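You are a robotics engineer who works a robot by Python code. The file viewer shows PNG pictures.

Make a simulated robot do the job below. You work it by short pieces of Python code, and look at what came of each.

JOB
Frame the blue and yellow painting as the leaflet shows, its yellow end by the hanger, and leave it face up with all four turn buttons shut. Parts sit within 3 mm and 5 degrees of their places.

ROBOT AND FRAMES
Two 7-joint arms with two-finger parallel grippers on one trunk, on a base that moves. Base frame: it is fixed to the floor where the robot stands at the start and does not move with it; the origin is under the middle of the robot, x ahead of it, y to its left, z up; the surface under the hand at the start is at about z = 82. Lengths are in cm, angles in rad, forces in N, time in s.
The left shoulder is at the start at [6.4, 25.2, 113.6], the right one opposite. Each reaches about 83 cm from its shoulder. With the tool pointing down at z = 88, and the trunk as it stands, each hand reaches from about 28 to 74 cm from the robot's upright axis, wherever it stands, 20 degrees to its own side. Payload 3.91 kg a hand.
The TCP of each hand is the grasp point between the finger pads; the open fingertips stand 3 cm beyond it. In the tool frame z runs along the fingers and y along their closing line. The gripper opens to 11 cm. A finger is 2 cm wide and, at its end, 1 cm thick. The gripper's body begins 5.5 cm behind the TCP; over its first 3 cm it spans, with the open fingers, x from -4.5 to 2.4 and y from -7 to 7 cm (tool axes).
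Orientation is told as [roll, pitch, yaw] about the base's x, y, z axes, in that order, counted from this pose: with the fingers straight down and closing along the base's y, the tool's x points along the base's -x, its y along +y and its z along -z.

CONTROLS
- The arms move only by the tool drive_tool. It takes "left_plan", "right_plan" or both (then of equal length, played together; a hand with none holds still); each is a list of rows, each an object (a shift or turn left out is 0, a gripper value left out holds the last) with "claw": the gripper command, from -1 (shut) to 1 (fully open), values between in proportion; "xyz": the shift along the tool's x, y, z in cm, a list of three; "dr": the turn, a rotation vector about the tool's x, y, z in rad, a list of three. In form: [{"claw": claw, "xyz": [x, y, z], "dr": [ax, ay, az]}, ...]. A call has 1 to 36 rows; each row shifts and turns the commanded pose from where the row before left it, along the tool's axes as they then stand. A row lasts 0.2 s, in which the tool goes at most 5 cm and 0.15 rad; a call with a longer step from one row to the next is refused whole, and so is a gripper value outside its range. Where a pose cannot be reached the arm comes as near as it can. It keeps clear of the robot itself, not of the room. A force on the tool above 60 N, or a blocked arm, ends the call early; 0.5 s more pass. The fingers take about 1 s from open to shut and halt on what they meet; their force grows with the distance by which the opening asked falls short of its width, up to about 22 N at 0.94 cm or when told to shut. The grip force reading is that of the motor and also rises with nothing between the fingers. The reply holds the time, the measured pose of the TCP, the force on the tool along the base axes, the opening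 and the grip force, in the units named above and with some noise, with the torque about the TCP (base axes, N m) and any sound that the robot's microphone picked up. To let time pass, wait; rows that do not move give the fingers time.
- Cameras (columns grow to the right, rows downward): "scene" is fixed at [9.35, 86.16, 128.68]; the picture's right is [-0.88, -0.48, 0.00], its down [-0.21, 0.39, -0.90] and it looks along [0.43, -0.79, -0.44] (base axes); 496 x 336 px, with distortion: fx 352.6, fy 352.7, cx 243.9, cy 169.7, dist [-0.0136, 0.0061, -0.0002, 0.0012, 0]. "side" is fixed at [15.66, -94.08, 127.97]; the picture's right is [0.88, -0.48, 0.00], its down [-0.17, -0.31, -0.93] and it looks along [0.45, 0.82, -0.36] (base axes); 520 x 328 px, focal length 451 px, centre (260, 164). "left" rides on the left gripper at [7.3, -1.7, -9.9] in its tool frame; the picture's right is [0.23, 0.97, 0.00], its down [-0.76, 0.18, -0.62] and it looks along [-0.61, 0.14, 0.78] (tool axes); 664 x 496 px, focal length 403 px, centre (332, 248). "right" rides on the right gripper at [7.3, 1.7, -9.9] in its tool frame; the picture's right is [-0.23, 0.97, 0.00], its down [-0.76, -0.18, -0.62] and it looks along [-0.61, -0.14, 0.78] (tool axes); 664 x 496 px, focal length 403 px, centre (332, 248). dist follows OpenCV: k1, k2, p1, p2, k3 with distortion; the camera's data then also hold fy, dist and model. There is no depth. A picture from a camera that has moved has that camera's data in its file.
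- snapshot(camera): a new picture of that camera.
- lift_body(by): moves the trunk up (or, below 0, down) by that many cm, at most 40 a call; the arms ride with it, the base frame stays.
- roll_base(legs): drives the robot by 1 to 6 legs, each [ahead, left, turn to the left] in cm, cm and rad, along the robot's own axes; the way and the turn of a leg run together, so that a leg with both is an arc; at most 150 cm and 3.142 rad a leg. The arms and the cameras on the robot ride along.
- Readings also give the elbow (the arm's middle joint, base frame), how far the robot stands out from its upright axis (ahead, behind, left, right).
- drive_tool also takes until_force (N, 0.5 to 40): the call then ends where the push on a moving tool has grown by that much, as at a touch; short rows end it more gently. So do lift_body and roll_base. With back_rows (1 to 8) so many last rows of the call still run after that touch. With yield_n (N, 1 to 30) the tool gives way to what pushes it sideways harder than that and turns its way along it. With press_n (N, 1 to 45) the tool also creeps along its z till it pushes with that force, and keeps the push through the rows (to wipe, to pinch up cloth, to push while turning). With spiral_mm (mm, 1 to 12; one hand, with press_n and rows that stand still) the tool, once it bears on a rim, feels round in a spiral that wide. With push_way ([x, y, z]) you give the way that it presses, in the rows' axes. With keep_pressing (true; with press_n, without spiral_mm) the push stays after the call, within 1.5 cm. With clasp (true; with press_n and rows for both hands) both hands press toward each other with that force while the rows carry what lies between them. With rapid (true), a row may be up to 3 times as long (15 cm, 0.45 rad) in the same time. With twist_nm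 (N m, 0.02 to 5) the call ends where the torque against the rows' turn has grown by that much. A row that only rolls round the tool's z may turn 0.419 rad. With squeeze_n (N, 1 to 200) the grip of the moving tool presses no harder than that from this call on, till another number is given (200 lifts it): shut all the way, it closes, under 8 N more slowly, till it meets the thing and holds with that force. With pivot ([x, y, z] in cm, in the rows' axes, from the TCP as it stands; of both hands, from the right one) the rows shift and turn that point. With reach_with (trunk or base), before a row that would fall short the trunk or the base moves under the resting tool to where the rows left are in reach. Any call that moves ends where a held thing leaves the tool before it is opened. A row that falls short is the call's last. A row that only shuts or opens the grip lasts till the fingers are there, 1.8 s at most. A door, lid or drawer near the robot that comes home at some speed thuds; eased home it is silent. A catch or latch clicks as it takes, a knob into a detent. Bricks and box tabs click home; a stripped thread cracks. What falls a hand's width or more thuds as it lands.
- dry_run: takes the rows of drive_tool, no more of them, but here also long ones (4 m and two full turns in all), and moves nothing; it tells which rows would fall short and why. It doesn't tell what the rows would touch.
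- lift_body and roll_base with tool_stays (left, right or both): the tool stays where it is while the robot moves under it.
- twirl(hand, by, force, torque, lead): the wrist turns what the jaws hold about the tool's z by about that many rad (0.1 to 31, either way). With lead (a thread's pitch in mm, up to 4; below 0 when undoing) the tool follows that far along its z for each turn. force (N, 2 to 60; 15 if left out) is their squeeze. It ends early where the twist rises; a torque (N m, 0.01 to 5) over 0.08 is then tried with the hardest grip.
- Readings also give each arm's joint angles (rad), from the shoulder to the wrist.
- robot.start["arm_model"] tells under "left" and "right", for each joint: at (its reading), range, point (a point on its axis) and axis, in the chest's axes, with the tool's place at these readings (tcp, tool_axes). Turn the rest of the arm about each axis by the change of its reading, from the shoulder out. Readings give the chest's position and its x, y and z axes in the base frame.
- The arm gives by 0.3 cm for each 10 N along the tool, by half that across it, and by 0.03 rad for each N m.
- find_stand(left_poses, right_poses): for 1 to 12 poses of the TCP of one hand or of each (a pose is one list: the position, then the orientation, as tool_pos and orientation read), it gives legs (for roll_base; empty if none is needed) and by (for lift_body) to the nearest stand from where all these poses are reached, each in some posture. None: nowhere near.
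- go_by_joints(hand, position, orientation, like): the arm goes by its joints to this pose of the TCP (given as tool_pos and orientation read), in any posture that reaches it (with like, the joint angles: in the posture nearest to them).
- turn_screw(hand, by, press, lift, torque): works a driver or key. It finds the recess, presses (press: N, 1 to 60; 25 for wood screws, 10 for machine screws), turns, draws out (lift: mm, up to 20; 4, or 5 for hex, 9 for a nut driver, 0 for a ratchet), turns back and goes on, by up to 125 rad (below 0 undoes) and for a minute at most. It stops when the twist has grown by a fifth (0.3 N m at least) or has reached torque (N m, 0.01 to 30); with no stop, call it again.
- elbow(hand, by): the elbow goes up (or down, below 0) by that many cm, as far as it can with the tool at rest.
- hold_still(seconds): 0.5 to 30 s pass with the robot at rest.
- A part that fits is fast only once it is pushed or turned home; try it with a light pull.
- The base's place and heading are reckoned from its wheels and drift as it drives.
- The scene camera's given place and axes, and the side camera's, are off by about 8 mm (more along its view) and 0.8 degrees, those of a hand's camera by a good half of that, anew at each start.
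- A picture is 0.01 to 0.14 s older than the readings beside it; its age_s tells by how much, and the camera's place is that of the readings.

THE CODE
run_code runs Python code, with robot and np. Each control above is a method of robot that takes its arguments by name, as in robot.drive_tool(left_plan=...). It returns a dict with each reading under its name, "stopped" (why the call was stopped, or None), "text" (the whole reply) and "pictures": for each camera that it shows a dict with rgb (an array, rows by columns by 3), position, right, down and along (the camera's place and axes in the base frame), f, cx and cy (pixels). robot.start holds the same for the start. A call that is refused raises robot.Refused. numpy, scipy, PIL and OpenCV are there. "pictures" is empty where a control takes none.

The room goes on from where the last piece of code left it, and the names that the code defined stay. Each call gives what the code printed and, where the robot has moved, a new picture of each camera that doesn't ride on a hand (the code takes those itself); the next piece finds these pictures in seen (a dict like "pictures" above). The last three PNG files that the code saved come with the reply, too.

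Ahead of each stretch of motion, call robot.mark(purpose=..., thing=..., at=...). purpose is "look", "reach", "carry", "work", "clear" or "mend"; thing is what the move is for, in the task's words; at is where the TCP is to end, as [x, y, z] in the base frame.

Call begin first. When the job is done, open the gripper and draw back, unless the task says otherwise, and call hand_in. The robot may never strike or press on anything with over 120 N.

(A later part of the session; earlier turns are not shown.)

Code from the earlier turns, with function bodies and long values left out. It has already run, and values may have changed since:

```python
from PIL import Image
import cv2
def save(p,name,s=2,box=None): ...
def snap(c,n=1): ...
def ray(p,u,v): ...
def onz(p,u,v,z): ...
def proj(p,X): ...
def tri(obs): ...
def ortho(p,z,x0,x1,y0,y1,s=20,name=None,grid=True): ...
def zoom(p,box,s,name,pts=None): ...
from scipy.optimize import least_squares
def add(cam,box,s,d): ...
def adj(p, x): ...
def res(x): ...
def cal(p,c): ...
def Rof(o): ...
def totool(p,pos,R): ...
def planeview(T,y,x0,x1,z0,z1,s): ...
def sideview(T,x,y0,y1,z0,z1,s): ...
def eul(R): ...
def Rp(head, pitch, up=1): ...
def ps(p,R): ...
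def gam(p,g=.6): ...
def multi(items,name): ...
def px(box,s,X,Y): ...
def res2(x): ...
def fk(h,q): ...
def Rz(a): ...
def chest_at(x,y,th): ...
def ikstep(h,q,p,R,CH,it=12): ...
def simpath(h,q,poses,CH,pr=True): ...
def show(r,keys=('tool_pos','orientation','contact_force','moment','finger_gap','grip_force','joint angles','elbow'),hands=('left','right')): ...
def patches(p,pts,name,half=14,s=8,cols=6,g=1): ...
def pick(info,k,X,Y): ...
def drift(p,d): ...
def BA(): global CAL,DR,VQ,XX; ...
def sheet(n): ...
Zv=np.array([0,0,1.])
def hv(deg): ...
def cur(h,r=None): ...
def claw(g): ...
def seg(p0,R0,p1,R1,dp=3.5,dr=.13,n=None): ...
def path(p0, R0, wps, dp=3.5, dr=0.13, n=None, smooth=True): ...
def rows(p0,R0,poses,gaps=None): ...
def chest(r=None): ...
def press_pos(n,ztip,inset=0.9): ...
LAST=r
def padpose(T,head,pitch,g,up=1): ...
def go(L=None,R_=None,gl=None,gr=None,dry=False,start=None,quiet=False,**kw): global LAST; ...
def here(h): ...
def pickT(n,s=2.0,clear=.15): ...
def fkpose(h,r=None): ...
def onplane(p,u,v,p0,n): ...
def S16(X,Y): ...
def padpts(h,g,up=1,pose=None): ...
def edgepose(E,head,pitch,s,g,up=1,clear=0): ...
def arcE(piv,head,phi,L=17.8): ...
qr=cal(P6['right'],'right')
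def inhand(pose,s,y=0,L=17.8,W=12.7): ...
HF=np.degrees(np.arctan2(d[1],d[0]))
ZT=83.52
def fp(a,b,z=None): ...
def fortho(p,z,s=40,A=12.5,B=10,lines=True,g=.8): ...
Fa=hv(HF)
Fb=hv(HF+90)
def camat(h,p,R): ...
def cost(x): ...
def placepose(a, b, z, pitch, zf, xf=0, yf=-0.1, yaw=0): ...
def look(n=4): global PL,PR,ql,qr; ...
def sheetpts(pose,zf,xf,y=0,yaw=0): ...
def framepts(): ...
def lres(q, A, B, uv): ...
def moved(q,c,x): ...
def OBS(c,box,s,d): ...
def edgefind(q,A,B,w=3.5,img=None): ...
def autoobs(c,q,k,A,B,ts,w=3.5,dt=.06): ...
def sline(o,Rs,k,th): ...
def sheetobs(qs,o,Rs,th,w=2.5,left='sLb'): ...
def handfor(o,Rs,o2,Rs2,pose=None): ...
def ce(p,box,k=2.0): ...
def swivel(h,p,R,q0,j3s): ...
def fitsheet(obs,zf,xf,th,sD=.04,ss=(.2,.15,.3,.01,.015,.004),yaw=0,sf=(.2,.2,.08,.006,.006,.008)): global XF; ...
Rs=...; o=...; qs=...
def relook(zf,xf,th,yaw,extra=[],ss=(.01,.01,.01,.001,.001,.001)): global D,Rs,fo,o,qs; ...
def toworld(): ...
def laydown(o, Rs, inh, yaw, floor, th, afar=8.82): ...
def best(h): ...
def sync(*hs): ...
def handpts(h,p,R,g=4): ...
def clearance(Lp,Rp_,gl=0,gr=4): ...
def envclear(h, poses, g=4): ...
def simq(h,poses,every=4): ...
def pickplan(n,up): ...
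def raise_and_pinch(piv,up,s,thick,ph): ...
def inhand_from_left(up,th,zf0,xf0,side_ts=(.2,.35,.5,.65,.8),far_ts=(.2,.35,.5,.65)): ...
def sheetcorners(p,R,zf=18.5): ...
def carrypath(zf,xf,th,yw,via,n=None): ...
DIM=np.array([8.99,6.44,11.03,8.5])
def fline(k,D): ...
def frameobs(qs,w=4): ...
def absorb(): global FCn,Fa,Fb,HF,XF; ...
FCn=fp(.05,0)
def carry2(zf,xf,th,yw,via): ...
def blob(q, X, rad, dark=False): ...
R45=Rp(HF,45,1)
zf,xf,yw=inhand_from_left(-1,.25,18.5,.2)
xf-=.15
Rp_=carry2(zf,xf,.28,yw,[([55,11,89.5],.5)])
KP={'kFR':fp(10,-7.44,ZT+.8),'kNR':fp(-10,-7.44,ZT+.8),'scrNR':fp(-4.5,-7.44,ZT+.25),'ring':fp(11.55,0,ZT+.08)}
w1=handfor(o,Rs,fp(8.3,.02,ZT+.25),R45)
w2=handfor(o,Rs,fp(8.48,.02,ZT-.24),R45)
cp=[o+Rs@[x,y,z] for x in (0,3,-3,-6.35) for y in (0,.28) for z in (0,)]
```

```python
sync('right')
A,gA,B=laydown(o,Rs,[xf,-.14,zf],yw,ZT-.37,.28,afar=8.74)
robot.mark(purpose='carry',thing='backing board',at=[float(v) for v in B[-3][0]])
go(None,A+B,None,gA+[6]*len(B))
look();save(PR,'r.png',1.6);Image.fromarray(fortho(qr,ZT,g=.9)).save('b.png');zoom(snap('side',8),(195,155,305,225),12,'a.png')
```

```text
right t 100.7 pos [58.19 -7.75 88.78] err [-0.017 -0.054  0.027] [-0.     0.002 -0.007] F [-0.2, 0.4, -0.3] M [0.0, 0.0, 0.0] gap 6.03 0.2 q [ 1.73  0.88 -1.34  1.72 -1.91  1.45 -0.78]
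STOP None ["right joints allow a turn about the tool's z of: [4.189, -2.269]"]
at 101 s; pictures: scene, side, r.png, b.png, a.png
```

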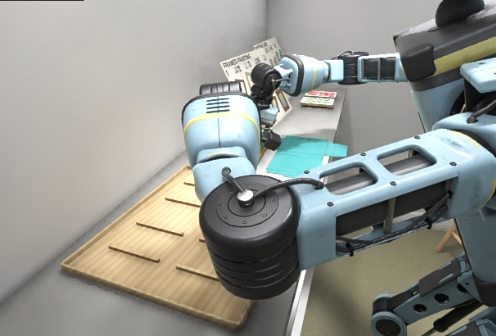

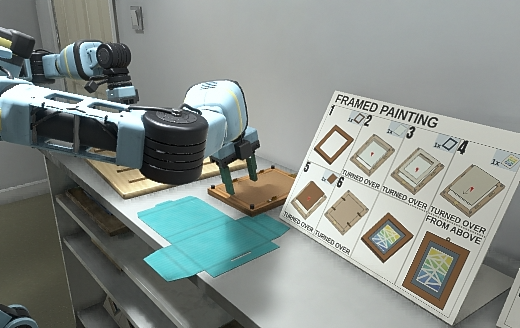

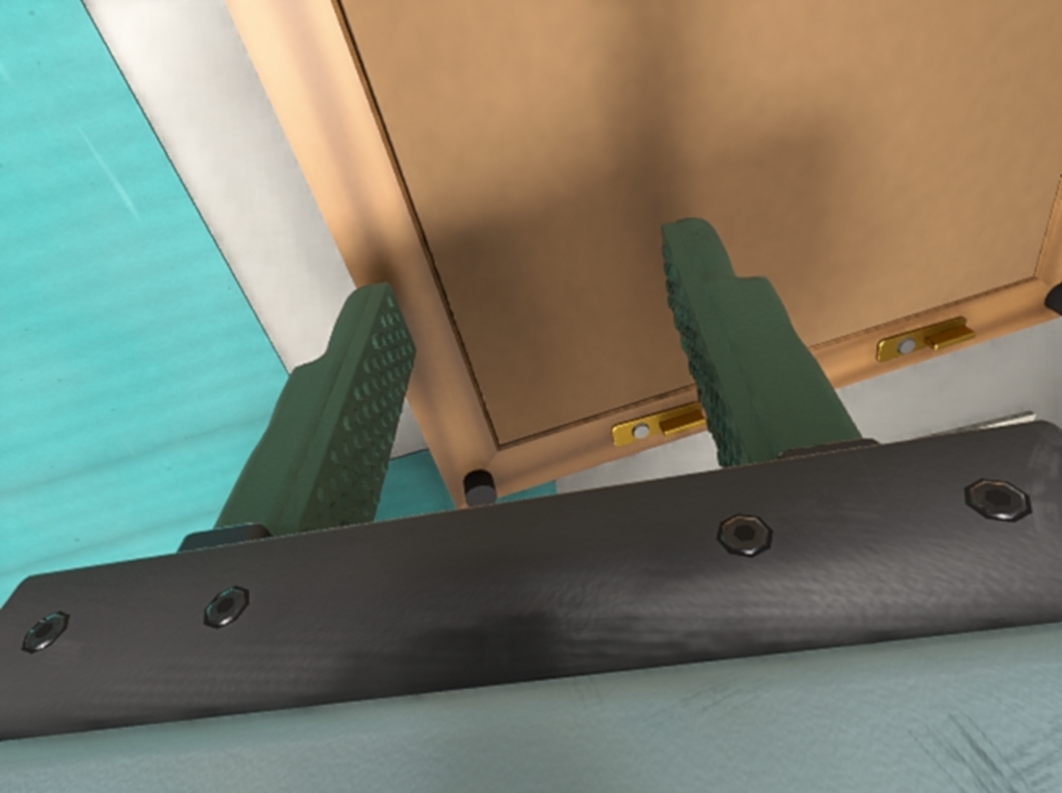

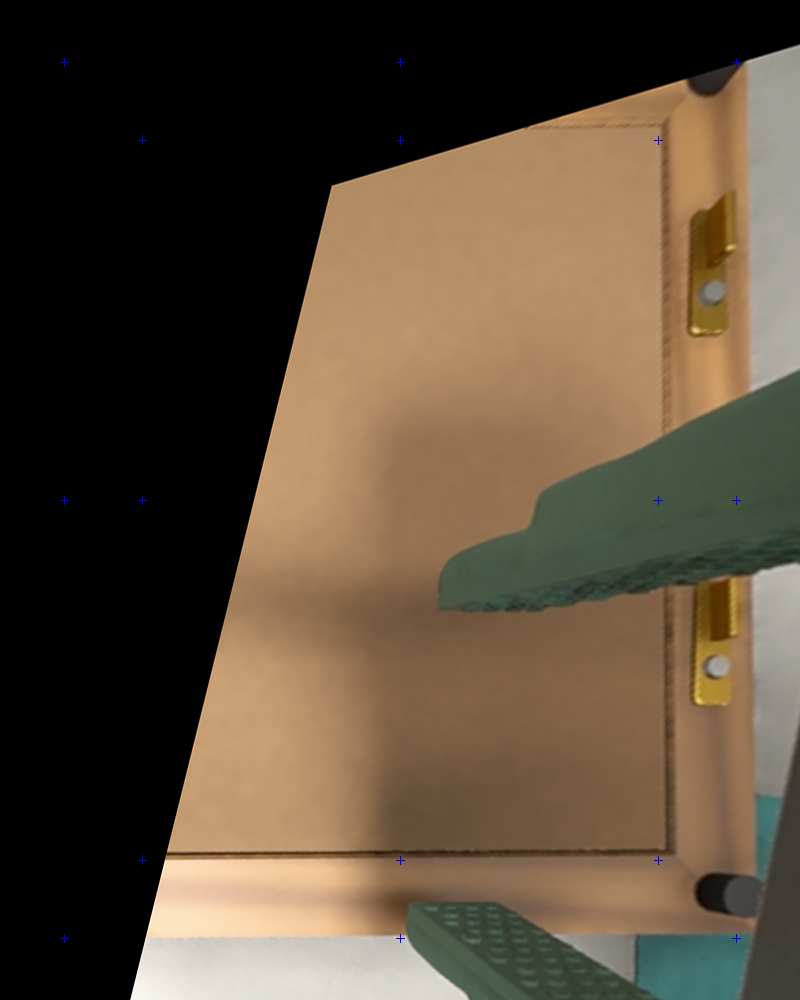

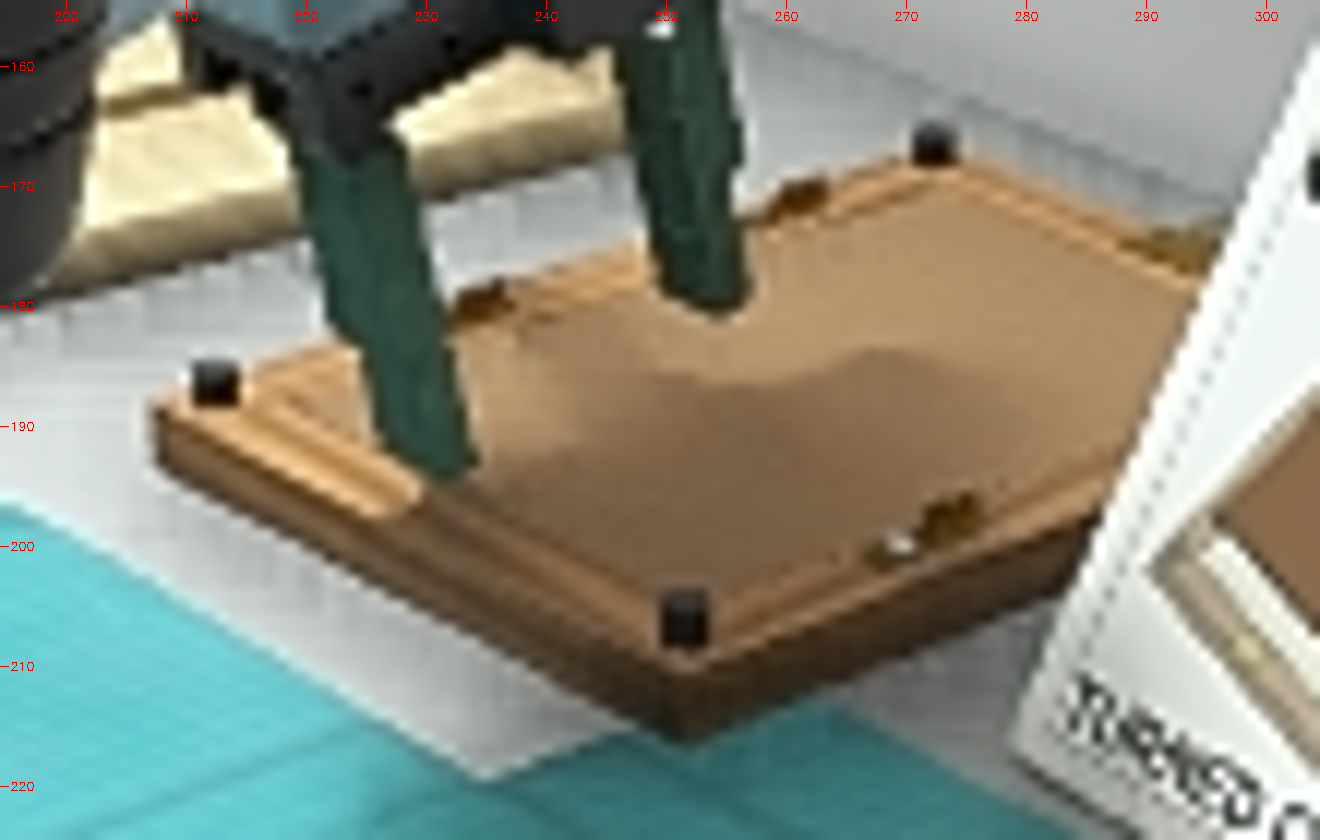

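```python
LB=onz(VQ['right0'],207.5,193.5,82.05);LT=tri([(VQ['side0'],334.5,89.8),(VQ['scene0'],219,61.8)])[0];LBR=onz(VQ['side0'],452.5,325,82.05);LBK=onz(VQ['right0'],278,309,82.05);print(LB,LT,LBR,LBK)
LP=np.array([LB+u*(LT-LB)+v*(LBR-LB) for u in np.linspace(0,1,40) for v in np.linspace(0,.6,30)])
def boxdist(P_,lo,hi): return np.linalg.norm(np.maximum(0,np.maximum(np.array(lo)-P_,P_-np.array(hi))),axis=1).min()
def leafclear(p,R,pts=None):
    Pt=(LP-p)@R;d=[boxdist(Pt,[-4.5,-7,-13],[2.4,7,-5.5]),boxdist(Pt,[6.5,-.5,-13.5],[11,4.5,-9]),boxdist(Pt,[-1,-2,-5.5],[1,2,3]),np.linalg.norm(Pt-[0,0,-19],axis=1).min()-6]
    if pts is not None: d.append(min(np.linalg.norm(LP-(pts[5]+(pts[3]-pts[5])*t),axis=1).min()-6.5 for t in np.linspace(.15,1,8)))
    return np.round(d,1)
def Rc(head,pitch):
    # closing line level, camera on the under side
    R=Rp(head,pitch,1);return np.stack([-R[:,1],R[:,0],R[:,2]],1)
def framefit(q,d,w=(5,2)):
    global FCn,HF,Fa,Fb
    import io,contextlib
    for ww in w:
        ob=[]
        with contextlib.redirect_stdout(io.StringIO()):
            for k,ts in d.items(): ob+=autoobs('r',q,k,*fline(k,DIM),ts,ww,.12 if 'H' in k else .025)
        def f(x):
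            qq=moved(q,fp(0,0),np.r_[x[0],x[1],0,0,0,x[2]]);return np.r_[[lres(qq,*fline(k,DIM),uv)/.5 for c,k,uv in ob],x/[1,1,.05]]
        s_=least_squares(f,np.zeros(3),loss='cauchy',f_scale=2);x=s_.x
        FCn=FCn-np.r_[x[:2],0];HF-=np.degrees(x[2]);Fa=hv(HF);Fb=hv(HF+90)
    print('frame',FCn,HF,len(ob),np.round(s_.fun[:-3]*.5,1))
def tof(X): return np.stack([Fa,Fb,Zv])@(np.array(X)-fp(0,0))
FCn=fp(.2,-.25);HF+=.4;Fa=hv(HF);Fb=hv(HF+90)
framefit(qr,dict(oN=[.2,.3,.6,.75],oR=[.2,.6,.88],rN=[.3,.6,.85]))
for nm,uv,z in [('scr',(641,431),.28),('scr',(907,346),.28)]: print(nm,tof(onz(qr,*S16(*uv),ZT+z)))
multi([(qr,(375,240,445,290),10),(qr,(540,185,615,235),10)],'a.png')
for nm,fn in (('Rp',Rp),('Rc',Rc)):
  for hd in (10,-15,-35,-55,-78):
    for pit in (55,68):
        R=fn(hd,pit);out=[]
        for a,b in ((6.3,-9),(-2.8,-9)):
            p=fp(a,b,ZT+.7)-3*R[:,2];q=simpath('right',LAST['right_joint angles'],[('',p,R)],chest(),False);q,e,pts=ikstep('right',q,p,R,chest())
            out+=[leafclear(p,R,pts).min(),np.round(q[3:],1),round(e,3)]
        print(nm,hd,pit,*out)
```

```text
[ 61.642 -20.147  82.05 ] [ 76.421 -18.565 108.602] [ 66.036 -62.078  82.05 ] [ 80.959 -18.297  82.05 ]
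frame [65.625 -6.377 83.52 ] 12.184992748736825 10 [-0.8 -0.3 -0.2 -0.4  0.3 -0.1 -0.2  1.5  2.   2.3]
scr [-4.461 -7.287  0.28 ]
scr [ 4.726 -7.287  0.28 ]
Rp 10 55 0.0 [ 1.3 -2.1  0.9 -1. ] 0.0 2.3 [ 1.8 -2.2  1.  -0.8] 0.0
Rp 10 68 0.0 [ 1.1 -1.9  1.2 -1.2] 0.0 0.2 [ 1.6 -2.   1.2 -0.9] 0.0
Rp -15 55 1.4 [ 1.3 -2.3  1.2 -0.4] 0.0 3.0 [ 1.8 -2.4  1.3 -0.2] 0.0
Rp -15 68 0.7 [ 1.1 -2.1  1.3 -0.7] 0.0 1.3 [ 1.6 -2.1  1.3 -0.4] 0.0
Rp -35 55 2.1 [ 1.2 -2.4  1.4 -0.1] 0.0 2.9 [ 1.7 -2.4  1.5  0.1] 0.0
Rp -35 68 0.9 [ 1.  -2.1  1.4 -0.3] 0.0 1.8 [ 1.5 -2.2  1.5 -0.1] 0.0
Rp -55 55 2.6 [ 0.9 -2.3  1.5  0.1] 0.0 2.6 [ 1.5 -2.4  1.7  0.3] 0.0
Rp -55 68 1.2 [ 0.8 -2.1  1.5 -0.1] 0.0 1.8 [ 1.4 -2.1  1.6  0.2] 0.0
Rp -78 55 3.8 [ 0.2 -2.2  1.5  0.2] 0.007 2.4 [ 1.2 -2.2  1.8  0.6] 0.0
Rp -78 68 1.7 [ 0.2 -2.   1.4  0.1] 0.004 1.2 [ 1.2 -2.1  1.7  0.5] 0.0
Rc 10 55 0.0 [ 1.3 -2.   0.9 -2.5] 0.0 1.9 [ 1.8 -2.2  0.9 -2.3] 0.0
Rc 10 68 0.0 [ 1.1 -1.8  1.1 -2.7] 0.0 1.3 [ 1.6 -1.9  1.1 -2.5] 0.0
Rc -15 55 0.0 [ 1.3 -2.2  1.1 -1.9] 0.0 2.2 [ 1.8 -2.4  1.2 -1.7] 0.0
Rc -15 68 0.0 [ 1.1 -2.   1.2 -2.2] 0.0 2.1 [ 1.6 -2.1  1.3 -2. ] 0.0
Rc -35 55 0.7 [ 1.2 -2.3  1.3 -1.6] 0.0 2.3 [ 1.7 -2.3  1.4 -1.4] 0.0
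Rc -35 68 0.0 [ 1.  -2.   1.3 -1.9] 0.0 2.3 [ 1.5 -2.1  1.4 -1.6] 0.0
Rc -55 55 2.7 [ 0.9 -2.2  1.4 -1.4] 0.0 2.4 [ 1.5 -2.3  1.6 -1.2] 0.0
Rc -55 68 0.9 [ 0.8 -2.   1.4 -1.6] 0.0 2.4 [ 1.4 -2.1  1.5 -1.3] 0.0
Rc -78 55 5.5 [ 0.2 -2.1  1.5 -1.4] 0.007 3.0 [ 1.2 -2.1  1.7 -0.9] 0.0
Rc -78 68 3.3 [ 0.2 -2.   1.4 -1.5] 0.004 2.9 [ 1.2 -2.   1.7 -1. ] 0.0
at 101 s; pictures: a.png
```

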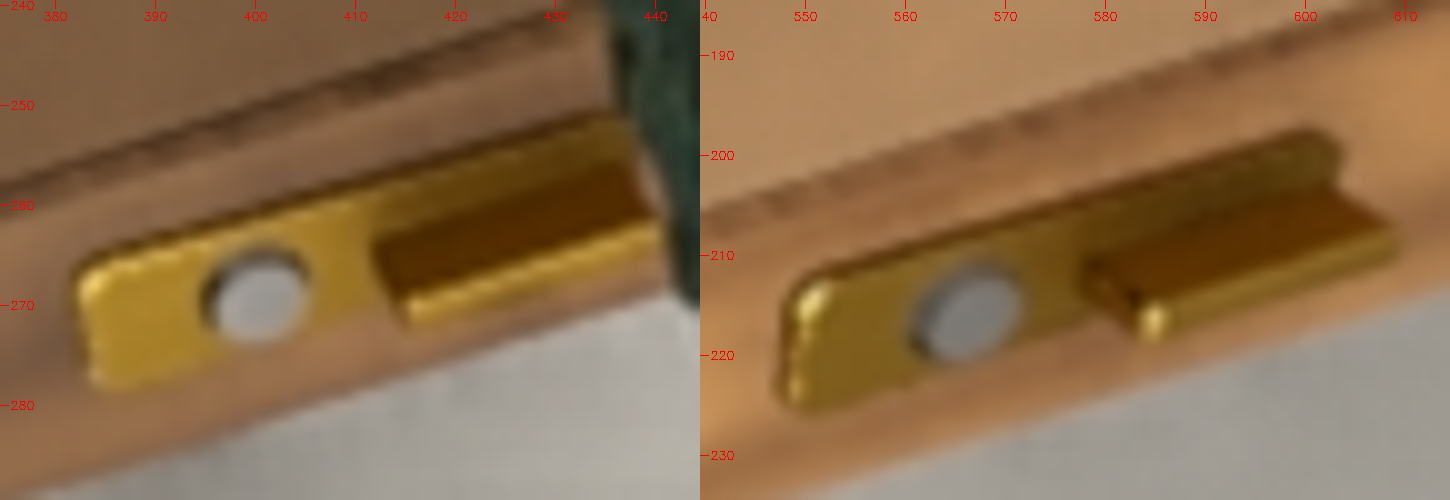

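```python
FCn=fp(.08,.08)
def btnpose(pv,sg,th,hd,pit,dz=.28,r=1.6):
    # sg=+1: right button (turns left). The finger's pushing corner is put at angle th on the fin's circle.
    t=np.radians(th);d=np.cos(t)*Fa+sg*np.sin(t)*Fb;nrm=-np.sin(t)*Fa+sg*np.cos(t)*Fb
    C=np.array(pv)+r*d-.05*nrm;R=Rc(hd,pit);f=hv(hd);side=hv(hd+90)
    corner=side*(-.95 if side@(Fa-sg*Fb)>0 else .95)
    low=C-corner+f*(.45/np.tan(np.radians(pit)));low[2]=ZT+dz
    return low-R@[1,0,3],R
PV={'NR':fp(-4.55,-7.42),'FR':fp(4.55,-7.42),'FL':fp(4.55,7.42),'NL':fp(-4.55,7.42)}
HD,PT=-60,56
sync('right');p,R=here('right');ap=btnpose(PV['NR'],1,-24,HD,PT,1.4)
Rp_=path(p,R,[((p+ap[0])/2+[0,0,1.5],seg(p,R,*ap,n=2)[0][1]),ap],dp=2,dr=.11)
st_=[btnpose(PV[k],1,t,HD,PT) for k in ('NR','FR') for t in (-24,30,90)]
q=LAST['right_joint angles']
for x in Rp_+st_:
    q,e,pts=ikstep('right',q,*x,chest(),30);print(leafclear(*x,pts),np.round(q,2),round(e,3),np.round(x[0]+x[1]@[1,0,3],1),np.round((x[0]+x[1]@[11,0,-9])[2],1))
print(clearance([here('left')],Rp_+st_,0,3));go(None,Rp_+st_,dry=True)
```

```text
[ 9.  20.7 10.8 15.3 15.6] [ 1.77  0.85 -1.37  1.68 -1.94  1.51 -0.84] 0.0 [59.5 -7.9 86.3] 97.2
[ 8.7 20.3  9.5 15.1 15.3] [ 1.81  0.82 -1.41  1.64 -1.97  1.56 -0.89] 0.0 [60.5 -9.  86.6] 96.5
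[ 8.4 19.9  8.1 14.8 14.9] [ 1.84  0.8  -1.45  1.59 -2.01  1.59 -0.95] 0.0 [ 61.4 -10.1  86.7] 95.6
[ 8.  19.2  6.7 14.5 14.5] [ 1.86  0.77 -1.49  1.55 -2.05  1.62 -1.  ] 0.0 [ 62.4 -11.3  86.7] 94.5
[ 7.4 18.4  5.3 14.1 13.9] [ 1.88  0.74 -1.54  1.51 -2.1   1.63 -1.05] 0.0 [ 63.4 -12.4  86.3] 93.0
[ 6.7 17.3  3.9 13.6 13.3] [ 1.89  0.71 -1.6   1.46 -2.15  1.63 -1.1 ] 0.0 [ 64.3 -13.5  85.7] 91.3
[ 5.9 16.1  2.9 13.  12.6] [ 1.9   0.68 -1.65  1.41 -2.2   1.63 -1.15] 0.0 [ 65.3 -14.7  84.9] 89.3
[ 5.7 15.9  3.  12.7 12.2] [ 1.88  0.68 -1.66  1.4  -2.2   1.61 -1.14] 0.0 [ 65.3 -14.7  83.8] 88.2
[ 7.  17.4  4.3 14.  13.2] [ 1.88  0.65 -1.66  1.41 -2.2   1.63 -1.11] 0.001 [ 65.  -13.2  83.8] 88.2
[ 8.2 18.4  4.9 15.3 14.4] [ 1.89  0.67 -1.67  1.48 -2.19  1.65 -1.06] 0.0 [ 63.5 -12.7  83.8] 88.2
[ 3.4 16.4  8.8 10.7  9.8] [ 1.89  0.36 -1.67  0.75 -2.16  1.43 -1.42] 0.0 [ 74.2 -12.7  83.8] 88.2
[ 4.8 17.8  9.8 12.2 11.1] [ 1.89  0.34 -1.67  0.76 -2.16  1.44 -1.4 ] 0.001 [ 73.9 -11.3  83.8] 88.2
[ 5.7 18.3  9.5 13.1 11.9] [ 1.9   0.39 -1.68  0.89 -2.16  1.48 -1.32] 0.0 [ 72.4 -10.8  83.8] 88.2
[25.6 25.9 26.4 27.  27.7 28.7 28.5 28.5 27.1 26.  31.6 30.3 28.9]
every row is in reach
at 101 s; pictures: scene, side
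```

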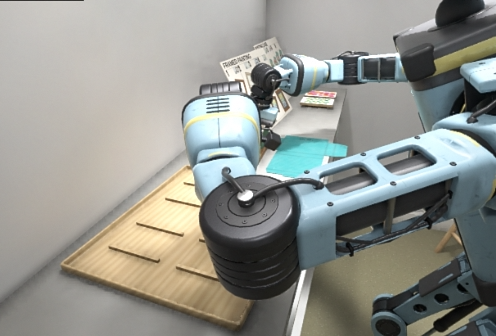

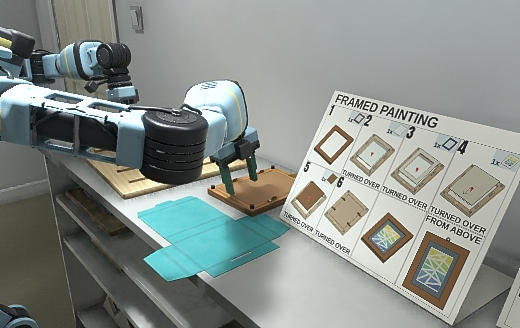

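```python
robot.mark(purpose='reach',thing='turn button',at=[float(v) for v in st_[0][0]])
go(None,Rp_,None,0);sync('right');look();save(PR,'r.png',1.6)
def btnview(q,pv,z,sg=1,s=110,A=3.5):
    a=np.arange(A,-A,-1/s);Aa,Bb=np.meshgrid(a,a,indexing='ij');G=np.array(pv)*[1,1,0]+Aa[...,None]*Fa+Bb[...,None]*Fb+z*Zv
    uv=proj(q,G).astype(np.float32);im=cv2.remap(gam(q,.75)['rgb'],uv[...,0],uv[...,1],cv2.INTER_CUBIC)
    for i in range(-3,4):
        for j in range(-3,4): cv2.drawMarker(im,(int((A-j)*s),int((A-i)*s)),(0,0,255) if i or j else (255,0,0),0,9,1)
    return im
Image.fromarray(np.hstack([btnview(qr,PV['NR'],ZT+z) for z in (.05,.25)])).save('a.png')
Image.fromarray(fortho(qr,ZT)).save('b.png')
```

```text
right t 102.5 pos [ 65.09 -13.93  88.1 ] err [ 0.179 -0.005  0.134] [-0.004 -0.002  0.004] F [0.0, 0.1, 0.9] M [0.01, 0.01, 0.01] gap 0.01 15.2 q [ 1.86  0.68 -1.59  1.41 -2.24  1.66 -1.16]
STOP None ["right joints allow a turn about the tool's z of: [4.538, -1.92]"]
at 103 s; pictures: scene, side, r.png, a.png, b.png
```

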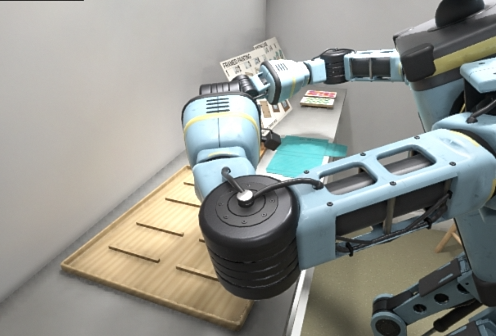

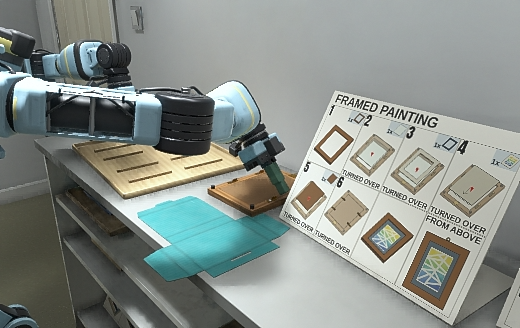

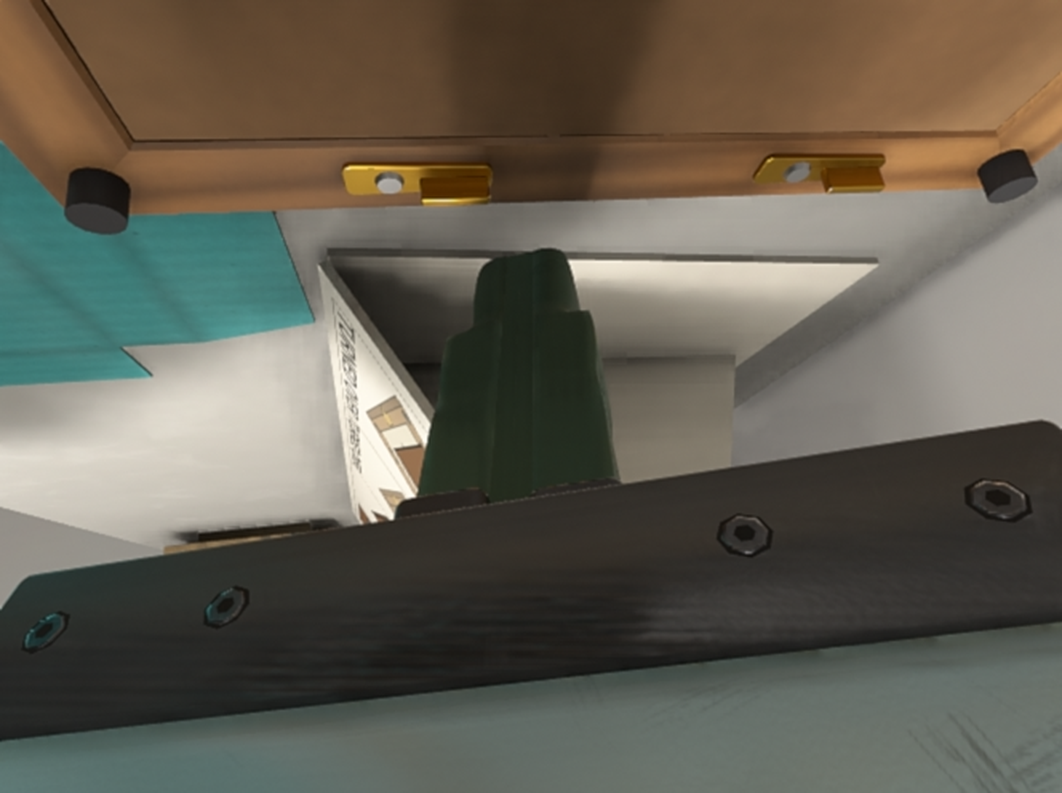

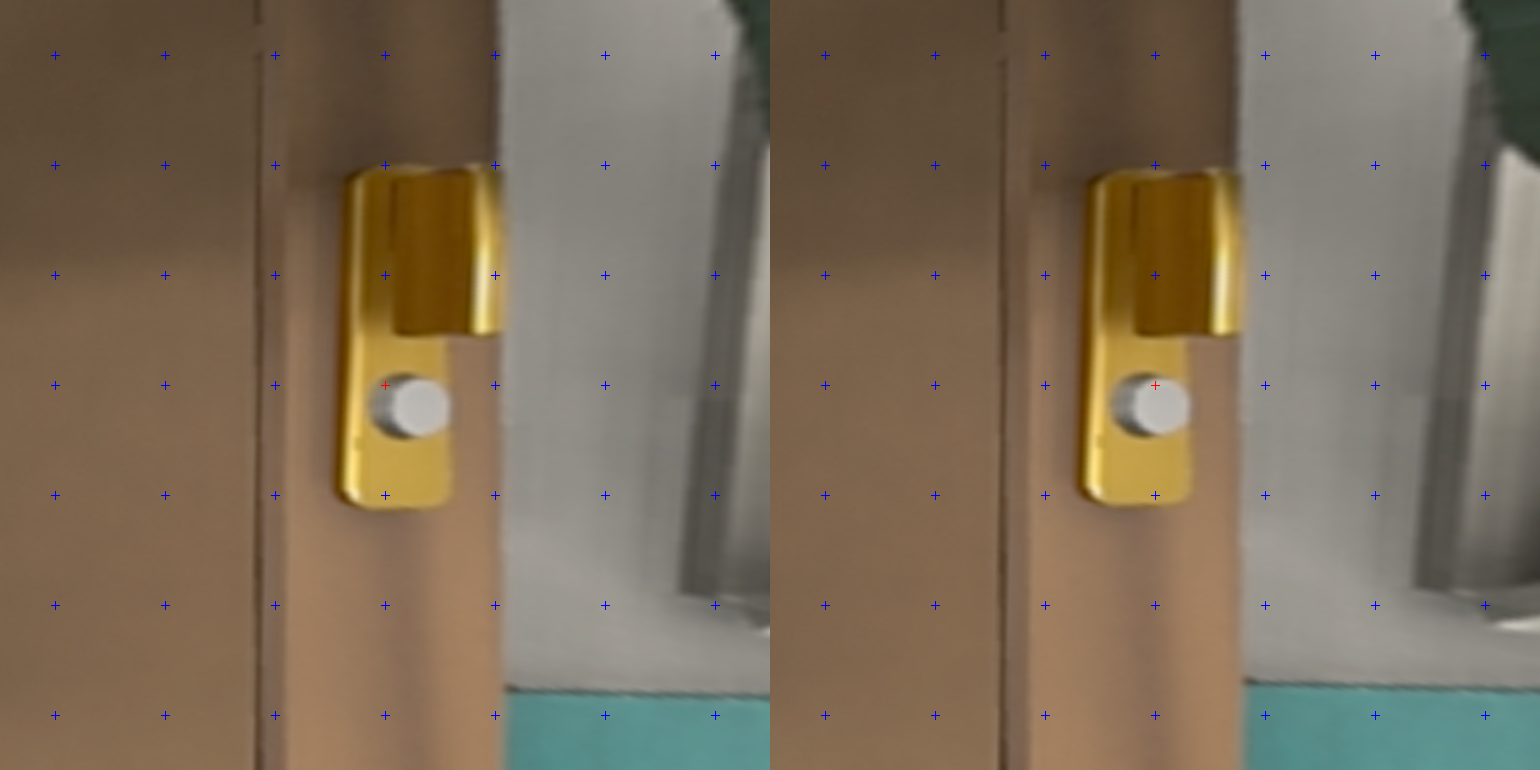

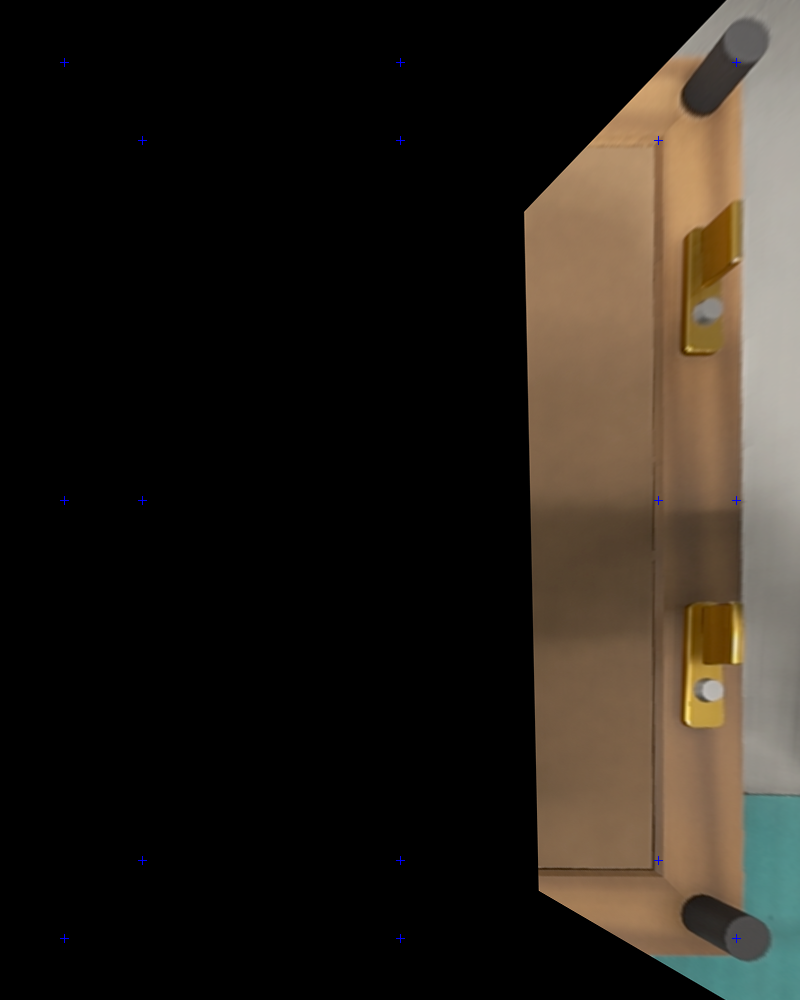

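```python
ZR=83.65
def screw(q,guess,z):
    # centroid of the grey screw head
    u=proj(q,np.r_[guess[:2],z]);x0,y0=int(u[0])-22,max(0,int(u[1])-18);im=q['rgb'][y0:y0+37,x0:x0+45].astype(float)
    sat=(im.max(2)-im.min(2))/(im.max(2)+1);m=((sat<.13)&(im.max(2)>90)).astype(np.uint8)
    n,lab,stt,cen=cv2.connectedComponentsWithStats(m);ok=[i for i in range(1,n) if 25<stt[i,4]<500 and stt[i,2]<28]
    i=min(ok,key=lambda i:np.linalg.norm(cen[i]+[x0,y0]-u));return onz(q,cen[i][0]+x0,cen[i][1]+y0,z)
def camoff(h,q): return camat(h,*here(h))['position']-q['position']
for k in ('NR','FR'):
    PV[k]=screw(qr,PV[k],ZR+.27);print(k,tof(PV[k]))
print(camoff('right',qr))
def stroke(k,sg,hd,pit,z,th1=82):
    pv=PV[k];dz=z-ZT+.27
    a=btnpose(pv,sg,-24,hd,pit,dz)
    return seg(*here('right'),*a,n=3)+[btnpose(pv,sg,t,hd,pit,dz) for t in np.linspace(-24,th1,10)[1:]]
S=stroke('NR',1,HD,PT,ZR)
robot.mark(purpose='work',thing='turn button',at=[float(v) for v in S[-1][0]])
go(None,S,None,None,until_force=8);look();save(PR,'r.png',1.6)
Image.fromarray(np.hstack([btnview(qr,PV['NR'],ZR+z) for z in (.12,.7)])).save('a.png')
```

```text
NR [-4.727 -7.207  0.4  ]
FR [ 4.35  -7.163  0.4  ]
[-0.012  0.101  0.018]
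right t 105.3 pos [ 62.92 -11.63  86.91] err [-0.15   0.148 -0.056] [-0.001 -0.003  0.004] F [0.7, 0.3, -0.4] M [0.02, -0.01, 0.03] gap 0.01 15.6 q [ 1.84  0.67 -1.6   1.48 -2.24  1.69 -1.08]
STOP None ["right joints allow a turn about the tool's z of: [4.363, -2.094]"]
at 105 s; pictures: scene, side, r.png, a.png
```

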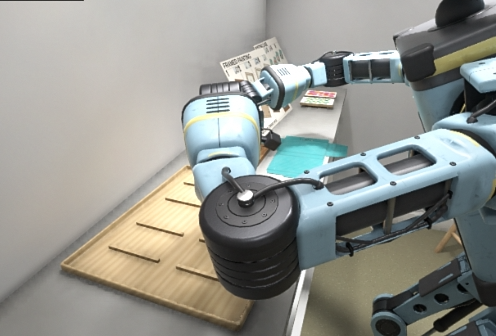

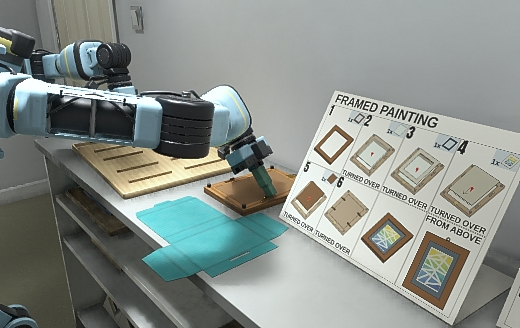

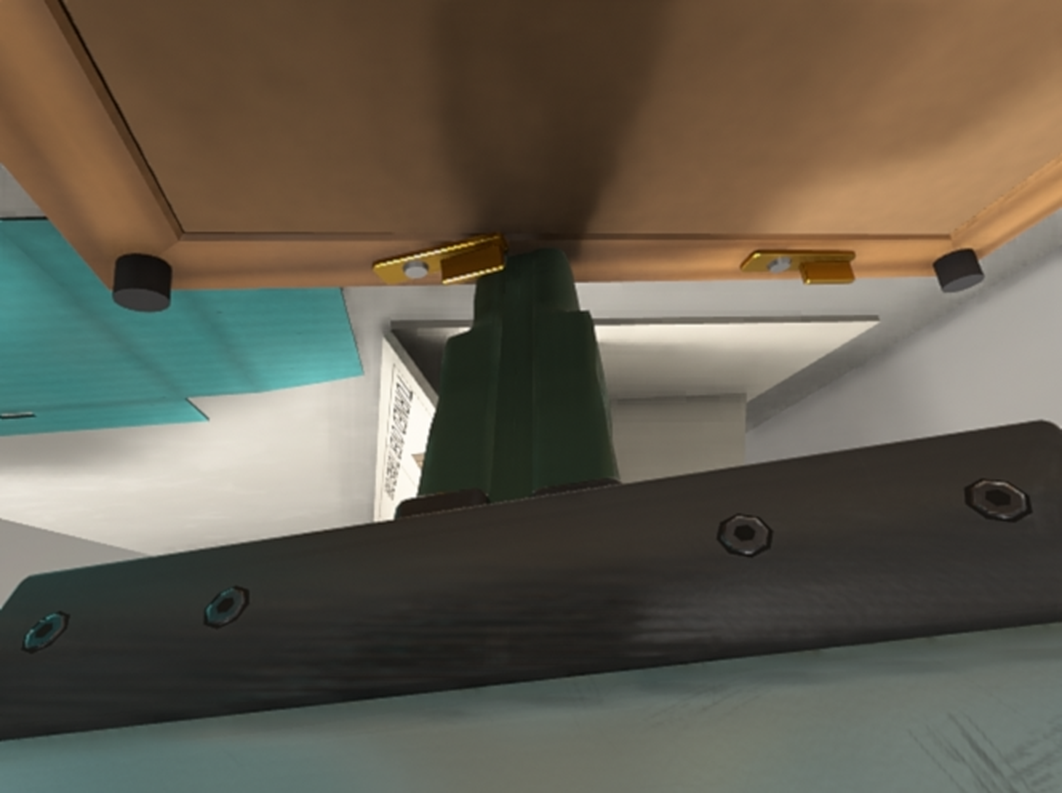

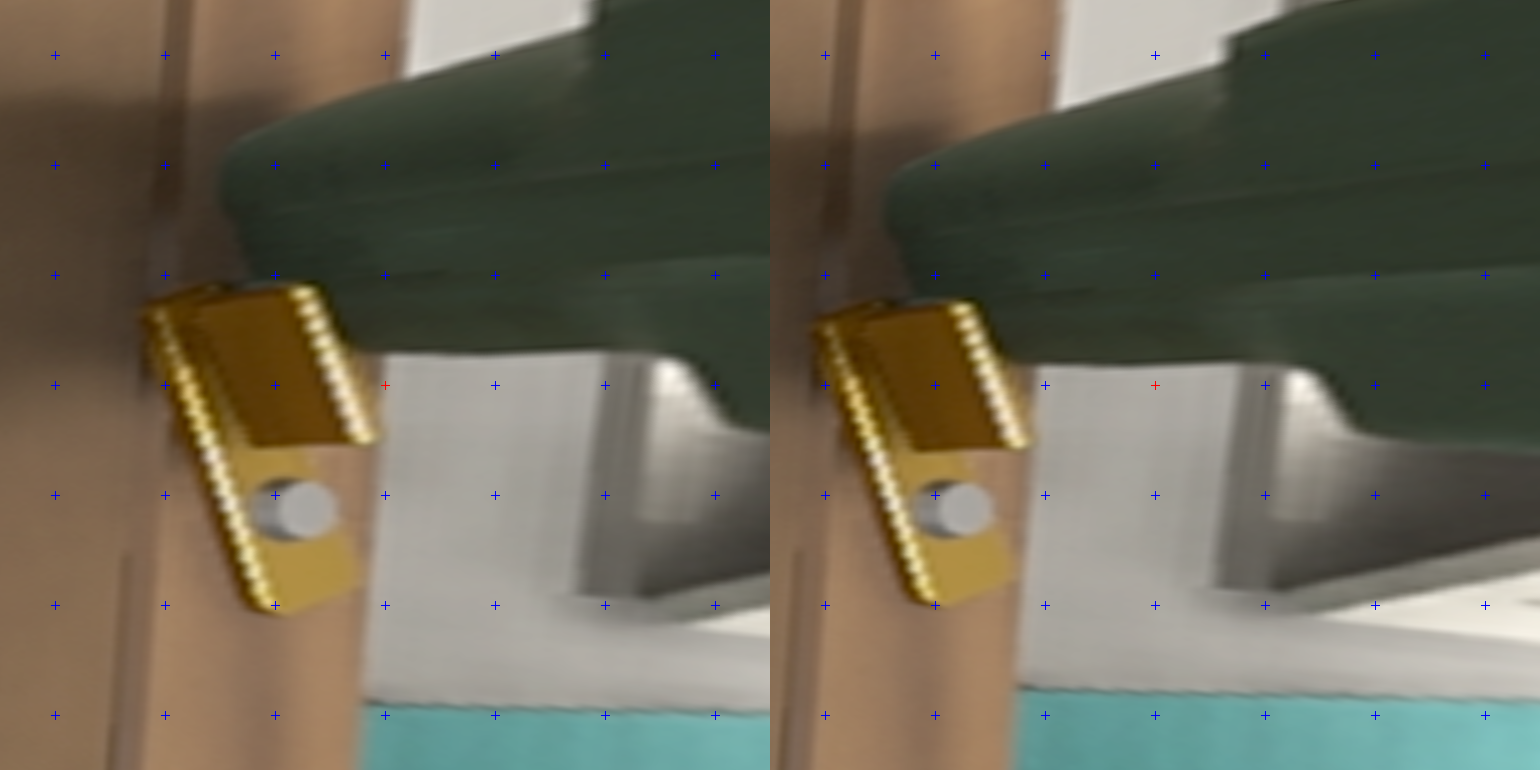

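```python
a=screw(qr,onz(qr,*S16(418,271),ZR+.27),ZR+.27);b=screw(qr,onz(qr,*S16(781,265),ZR+.27),ZR+.27);print(a,b,np.linalg.norm(b-a))
k1=onz(qr,*S16(141,298),ZR+.8);k2=onz(qr,*S16(964,282),ZR+.8);print(k1,k2,np.linalg.norm(k2-k1))
HF=np.degrees(np.arctan2(*(k2-k1)[[1,0]]));Fa=hv(HF);Fb=hv(HF+90);FCn=(a+b)/2+7.35*Fb;print(HF,FCn)
PV={'NR':fp(-4.55,-7.42),'FR':fp(4.55,-7.42),'FL':fp(4.55,7.42),'NL':fp(-4.55,7.42)}
def finpose(pv,th,ztip,pit=82,h0=None):
    h=(HF if h0 is None else h0)-th;R=Rc(h,pit);low=np.array(pv)+hv(h)*.5;low[2]=ztip;return low-R@[1,0,3],R
sync('right');p,R=here('right');ap=finpose(PV['NL'],0,ZT+1.6)
Rp_=path(p,R,[(p+[0.2,-.2,1.6],R),((p+ap[0])/2+[0,0,2],seg(p,R,*ap,n=2)[0][1]),ap],dp=1.8,dr=.13)
st_=[finpose(PV[k],t,ZT+.25) for k in ('NL','FL') for t in (0,45,90,45)]
q=LAST['right_joint angles']
for x in Rp_[1::2]+st_:
    q,e,pts=ikstep('right',q,*x,chest(),30);print(leafclear(*x,pts).min(),np.round(q,2),round(e,3),np.round(x[0]+x[1]@[1,0,3],1))
print(clearance([here('left')],Rp_+st_,0,3).min(),envclear('right',st_));go(None,Rp_+st_,dry=True)
```

```text
[ 61.251 -13.511  83.92 ] [ 70.364 -12.194  83.92 ] 9.206891160811974
[ 55.76  -14.339  84.45 ] [ 75.888 -11.484  84.45 ] 20.32858643544197
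8.07154411940902 [64.775 -5.575 83.92 ]
5.4 [ 1.88  0.7  -1.6   1.52 -2.2   1.67 -1.19] 0.0 [ 63.4 -12.1  85.8]
8.0 [ 1.9   0.7  -1.6   1.57 -2.13  1.61 -1.37] 0.0 [62.7 -9.4 86.3]
10.8 [ 1.92  0.68 -1.59  1.58 -2.06  1.55 -1.55] 0.0 [61.8 -6.1 86.4]
11.3 [ 1.92  0.67 -1.58  1.57 -1.97  1.49 -1.75] 0.0 [61.1 -3.6 86.3]
12.5 [ 1.92  0.64 -1.57  1.54 -1.88  1.44 -1.98] 0.0 [60.4 -1.2 85.9]
14.7 [ 1.9   0.6  -1.56  1.47 -1.79  1.41 -2.22] 0.0 [59.7  1.2 85.1]
14.6 [ 1.88  0.59 -1.57  1.47 -1.8   1.38 -2.22] 0.001 [59.7  1.2 83.8]
14.6 [ 1.88  0.56 -1.56  1.43 -1.83  1.49 -1.44] 0.0 [59.6  0.8 83.8]
16.9 [ 1.86  0.52 -1.52  1.37 -1.81  1.61 -0.69] 0.001 [59.3  0.6 83.8]
14.6 [ 1.88  0.56 -1.57  1.43 -1.83  1.49 -1.43] 0.001 [59.6  0.8 83.8]
14.6 [ 1.9   0.33 -1.57  0.87 -1.72  1.34 -2.56] 0.0 [68.7  2.5 83.8]
13.4 [ 1.91  0.29 -1.59  0.81 -1.76  1.42 -1.78] 0.0 [68.6  2.1 83.8]
16.1 [ 1.91  0.22 -1.57  0.69 -1.75  1.52 -1.06] 0.001 [68.3  1.9 83.8]
13.4 [ 1.91  0.29 -1.59  0.81 -1.76  1.42 -1.78] 0.001 [68.6  2.1 83.8]
17.8 wall 3.1 leaflet 13.7
every row is in reach
at 105 s; pictures: scene, side
```

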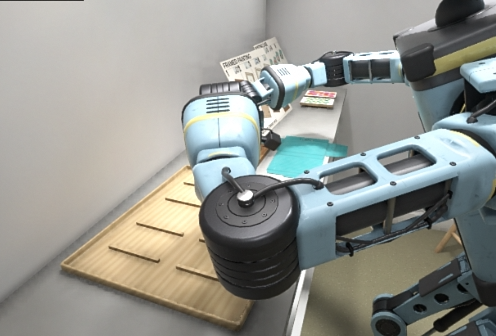

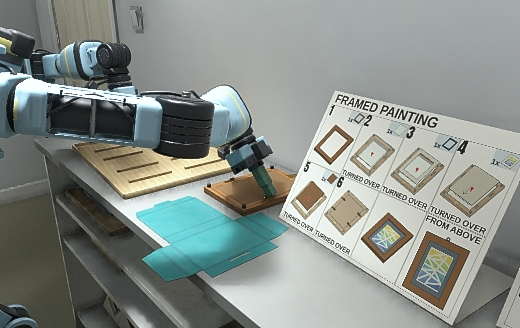

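```python
robot.mark(purpose='reach',thing='turn button',at=[float(v) for v in st_[0][0]])
go(None,Rp_,None,[0,0]+[1.8]*(len(Rp_)-2));sync('right');look();save(PR,'r.png',1.6)
Image.fromarray(np.hstack([btnview(qr,PV['NL'],ZT+z) for z in (.27,.7)])).save('a.png')
Image.fromarray(fortho(qr,ZT)).save('b.png');print(camoff('right',qr),tof(screw(qr,PV['NL'],ZT+.3)))
```

```text
right t 108.0 pos [60.38  1.25 88.05] err [ 0.089 -0.033 -0.18 ] [ 0.     0.005 -0.004] F [-1.0, 0.1, -0.2] M [0.01, 0.01, -0.04] gap 1.79 0.0 q [ 1.88  0.6  -1.52  1.47 -1.81  1.43 -2.22]
STOP None ["right joints allow a turn about the tool's z of: [5.585, -0.698]"]
[ 0.02   0.112 -0.048] [-4.688  7.354  0.3  ]
at 108 s; pictures: scene, side, r.png, a.png, b.png
```

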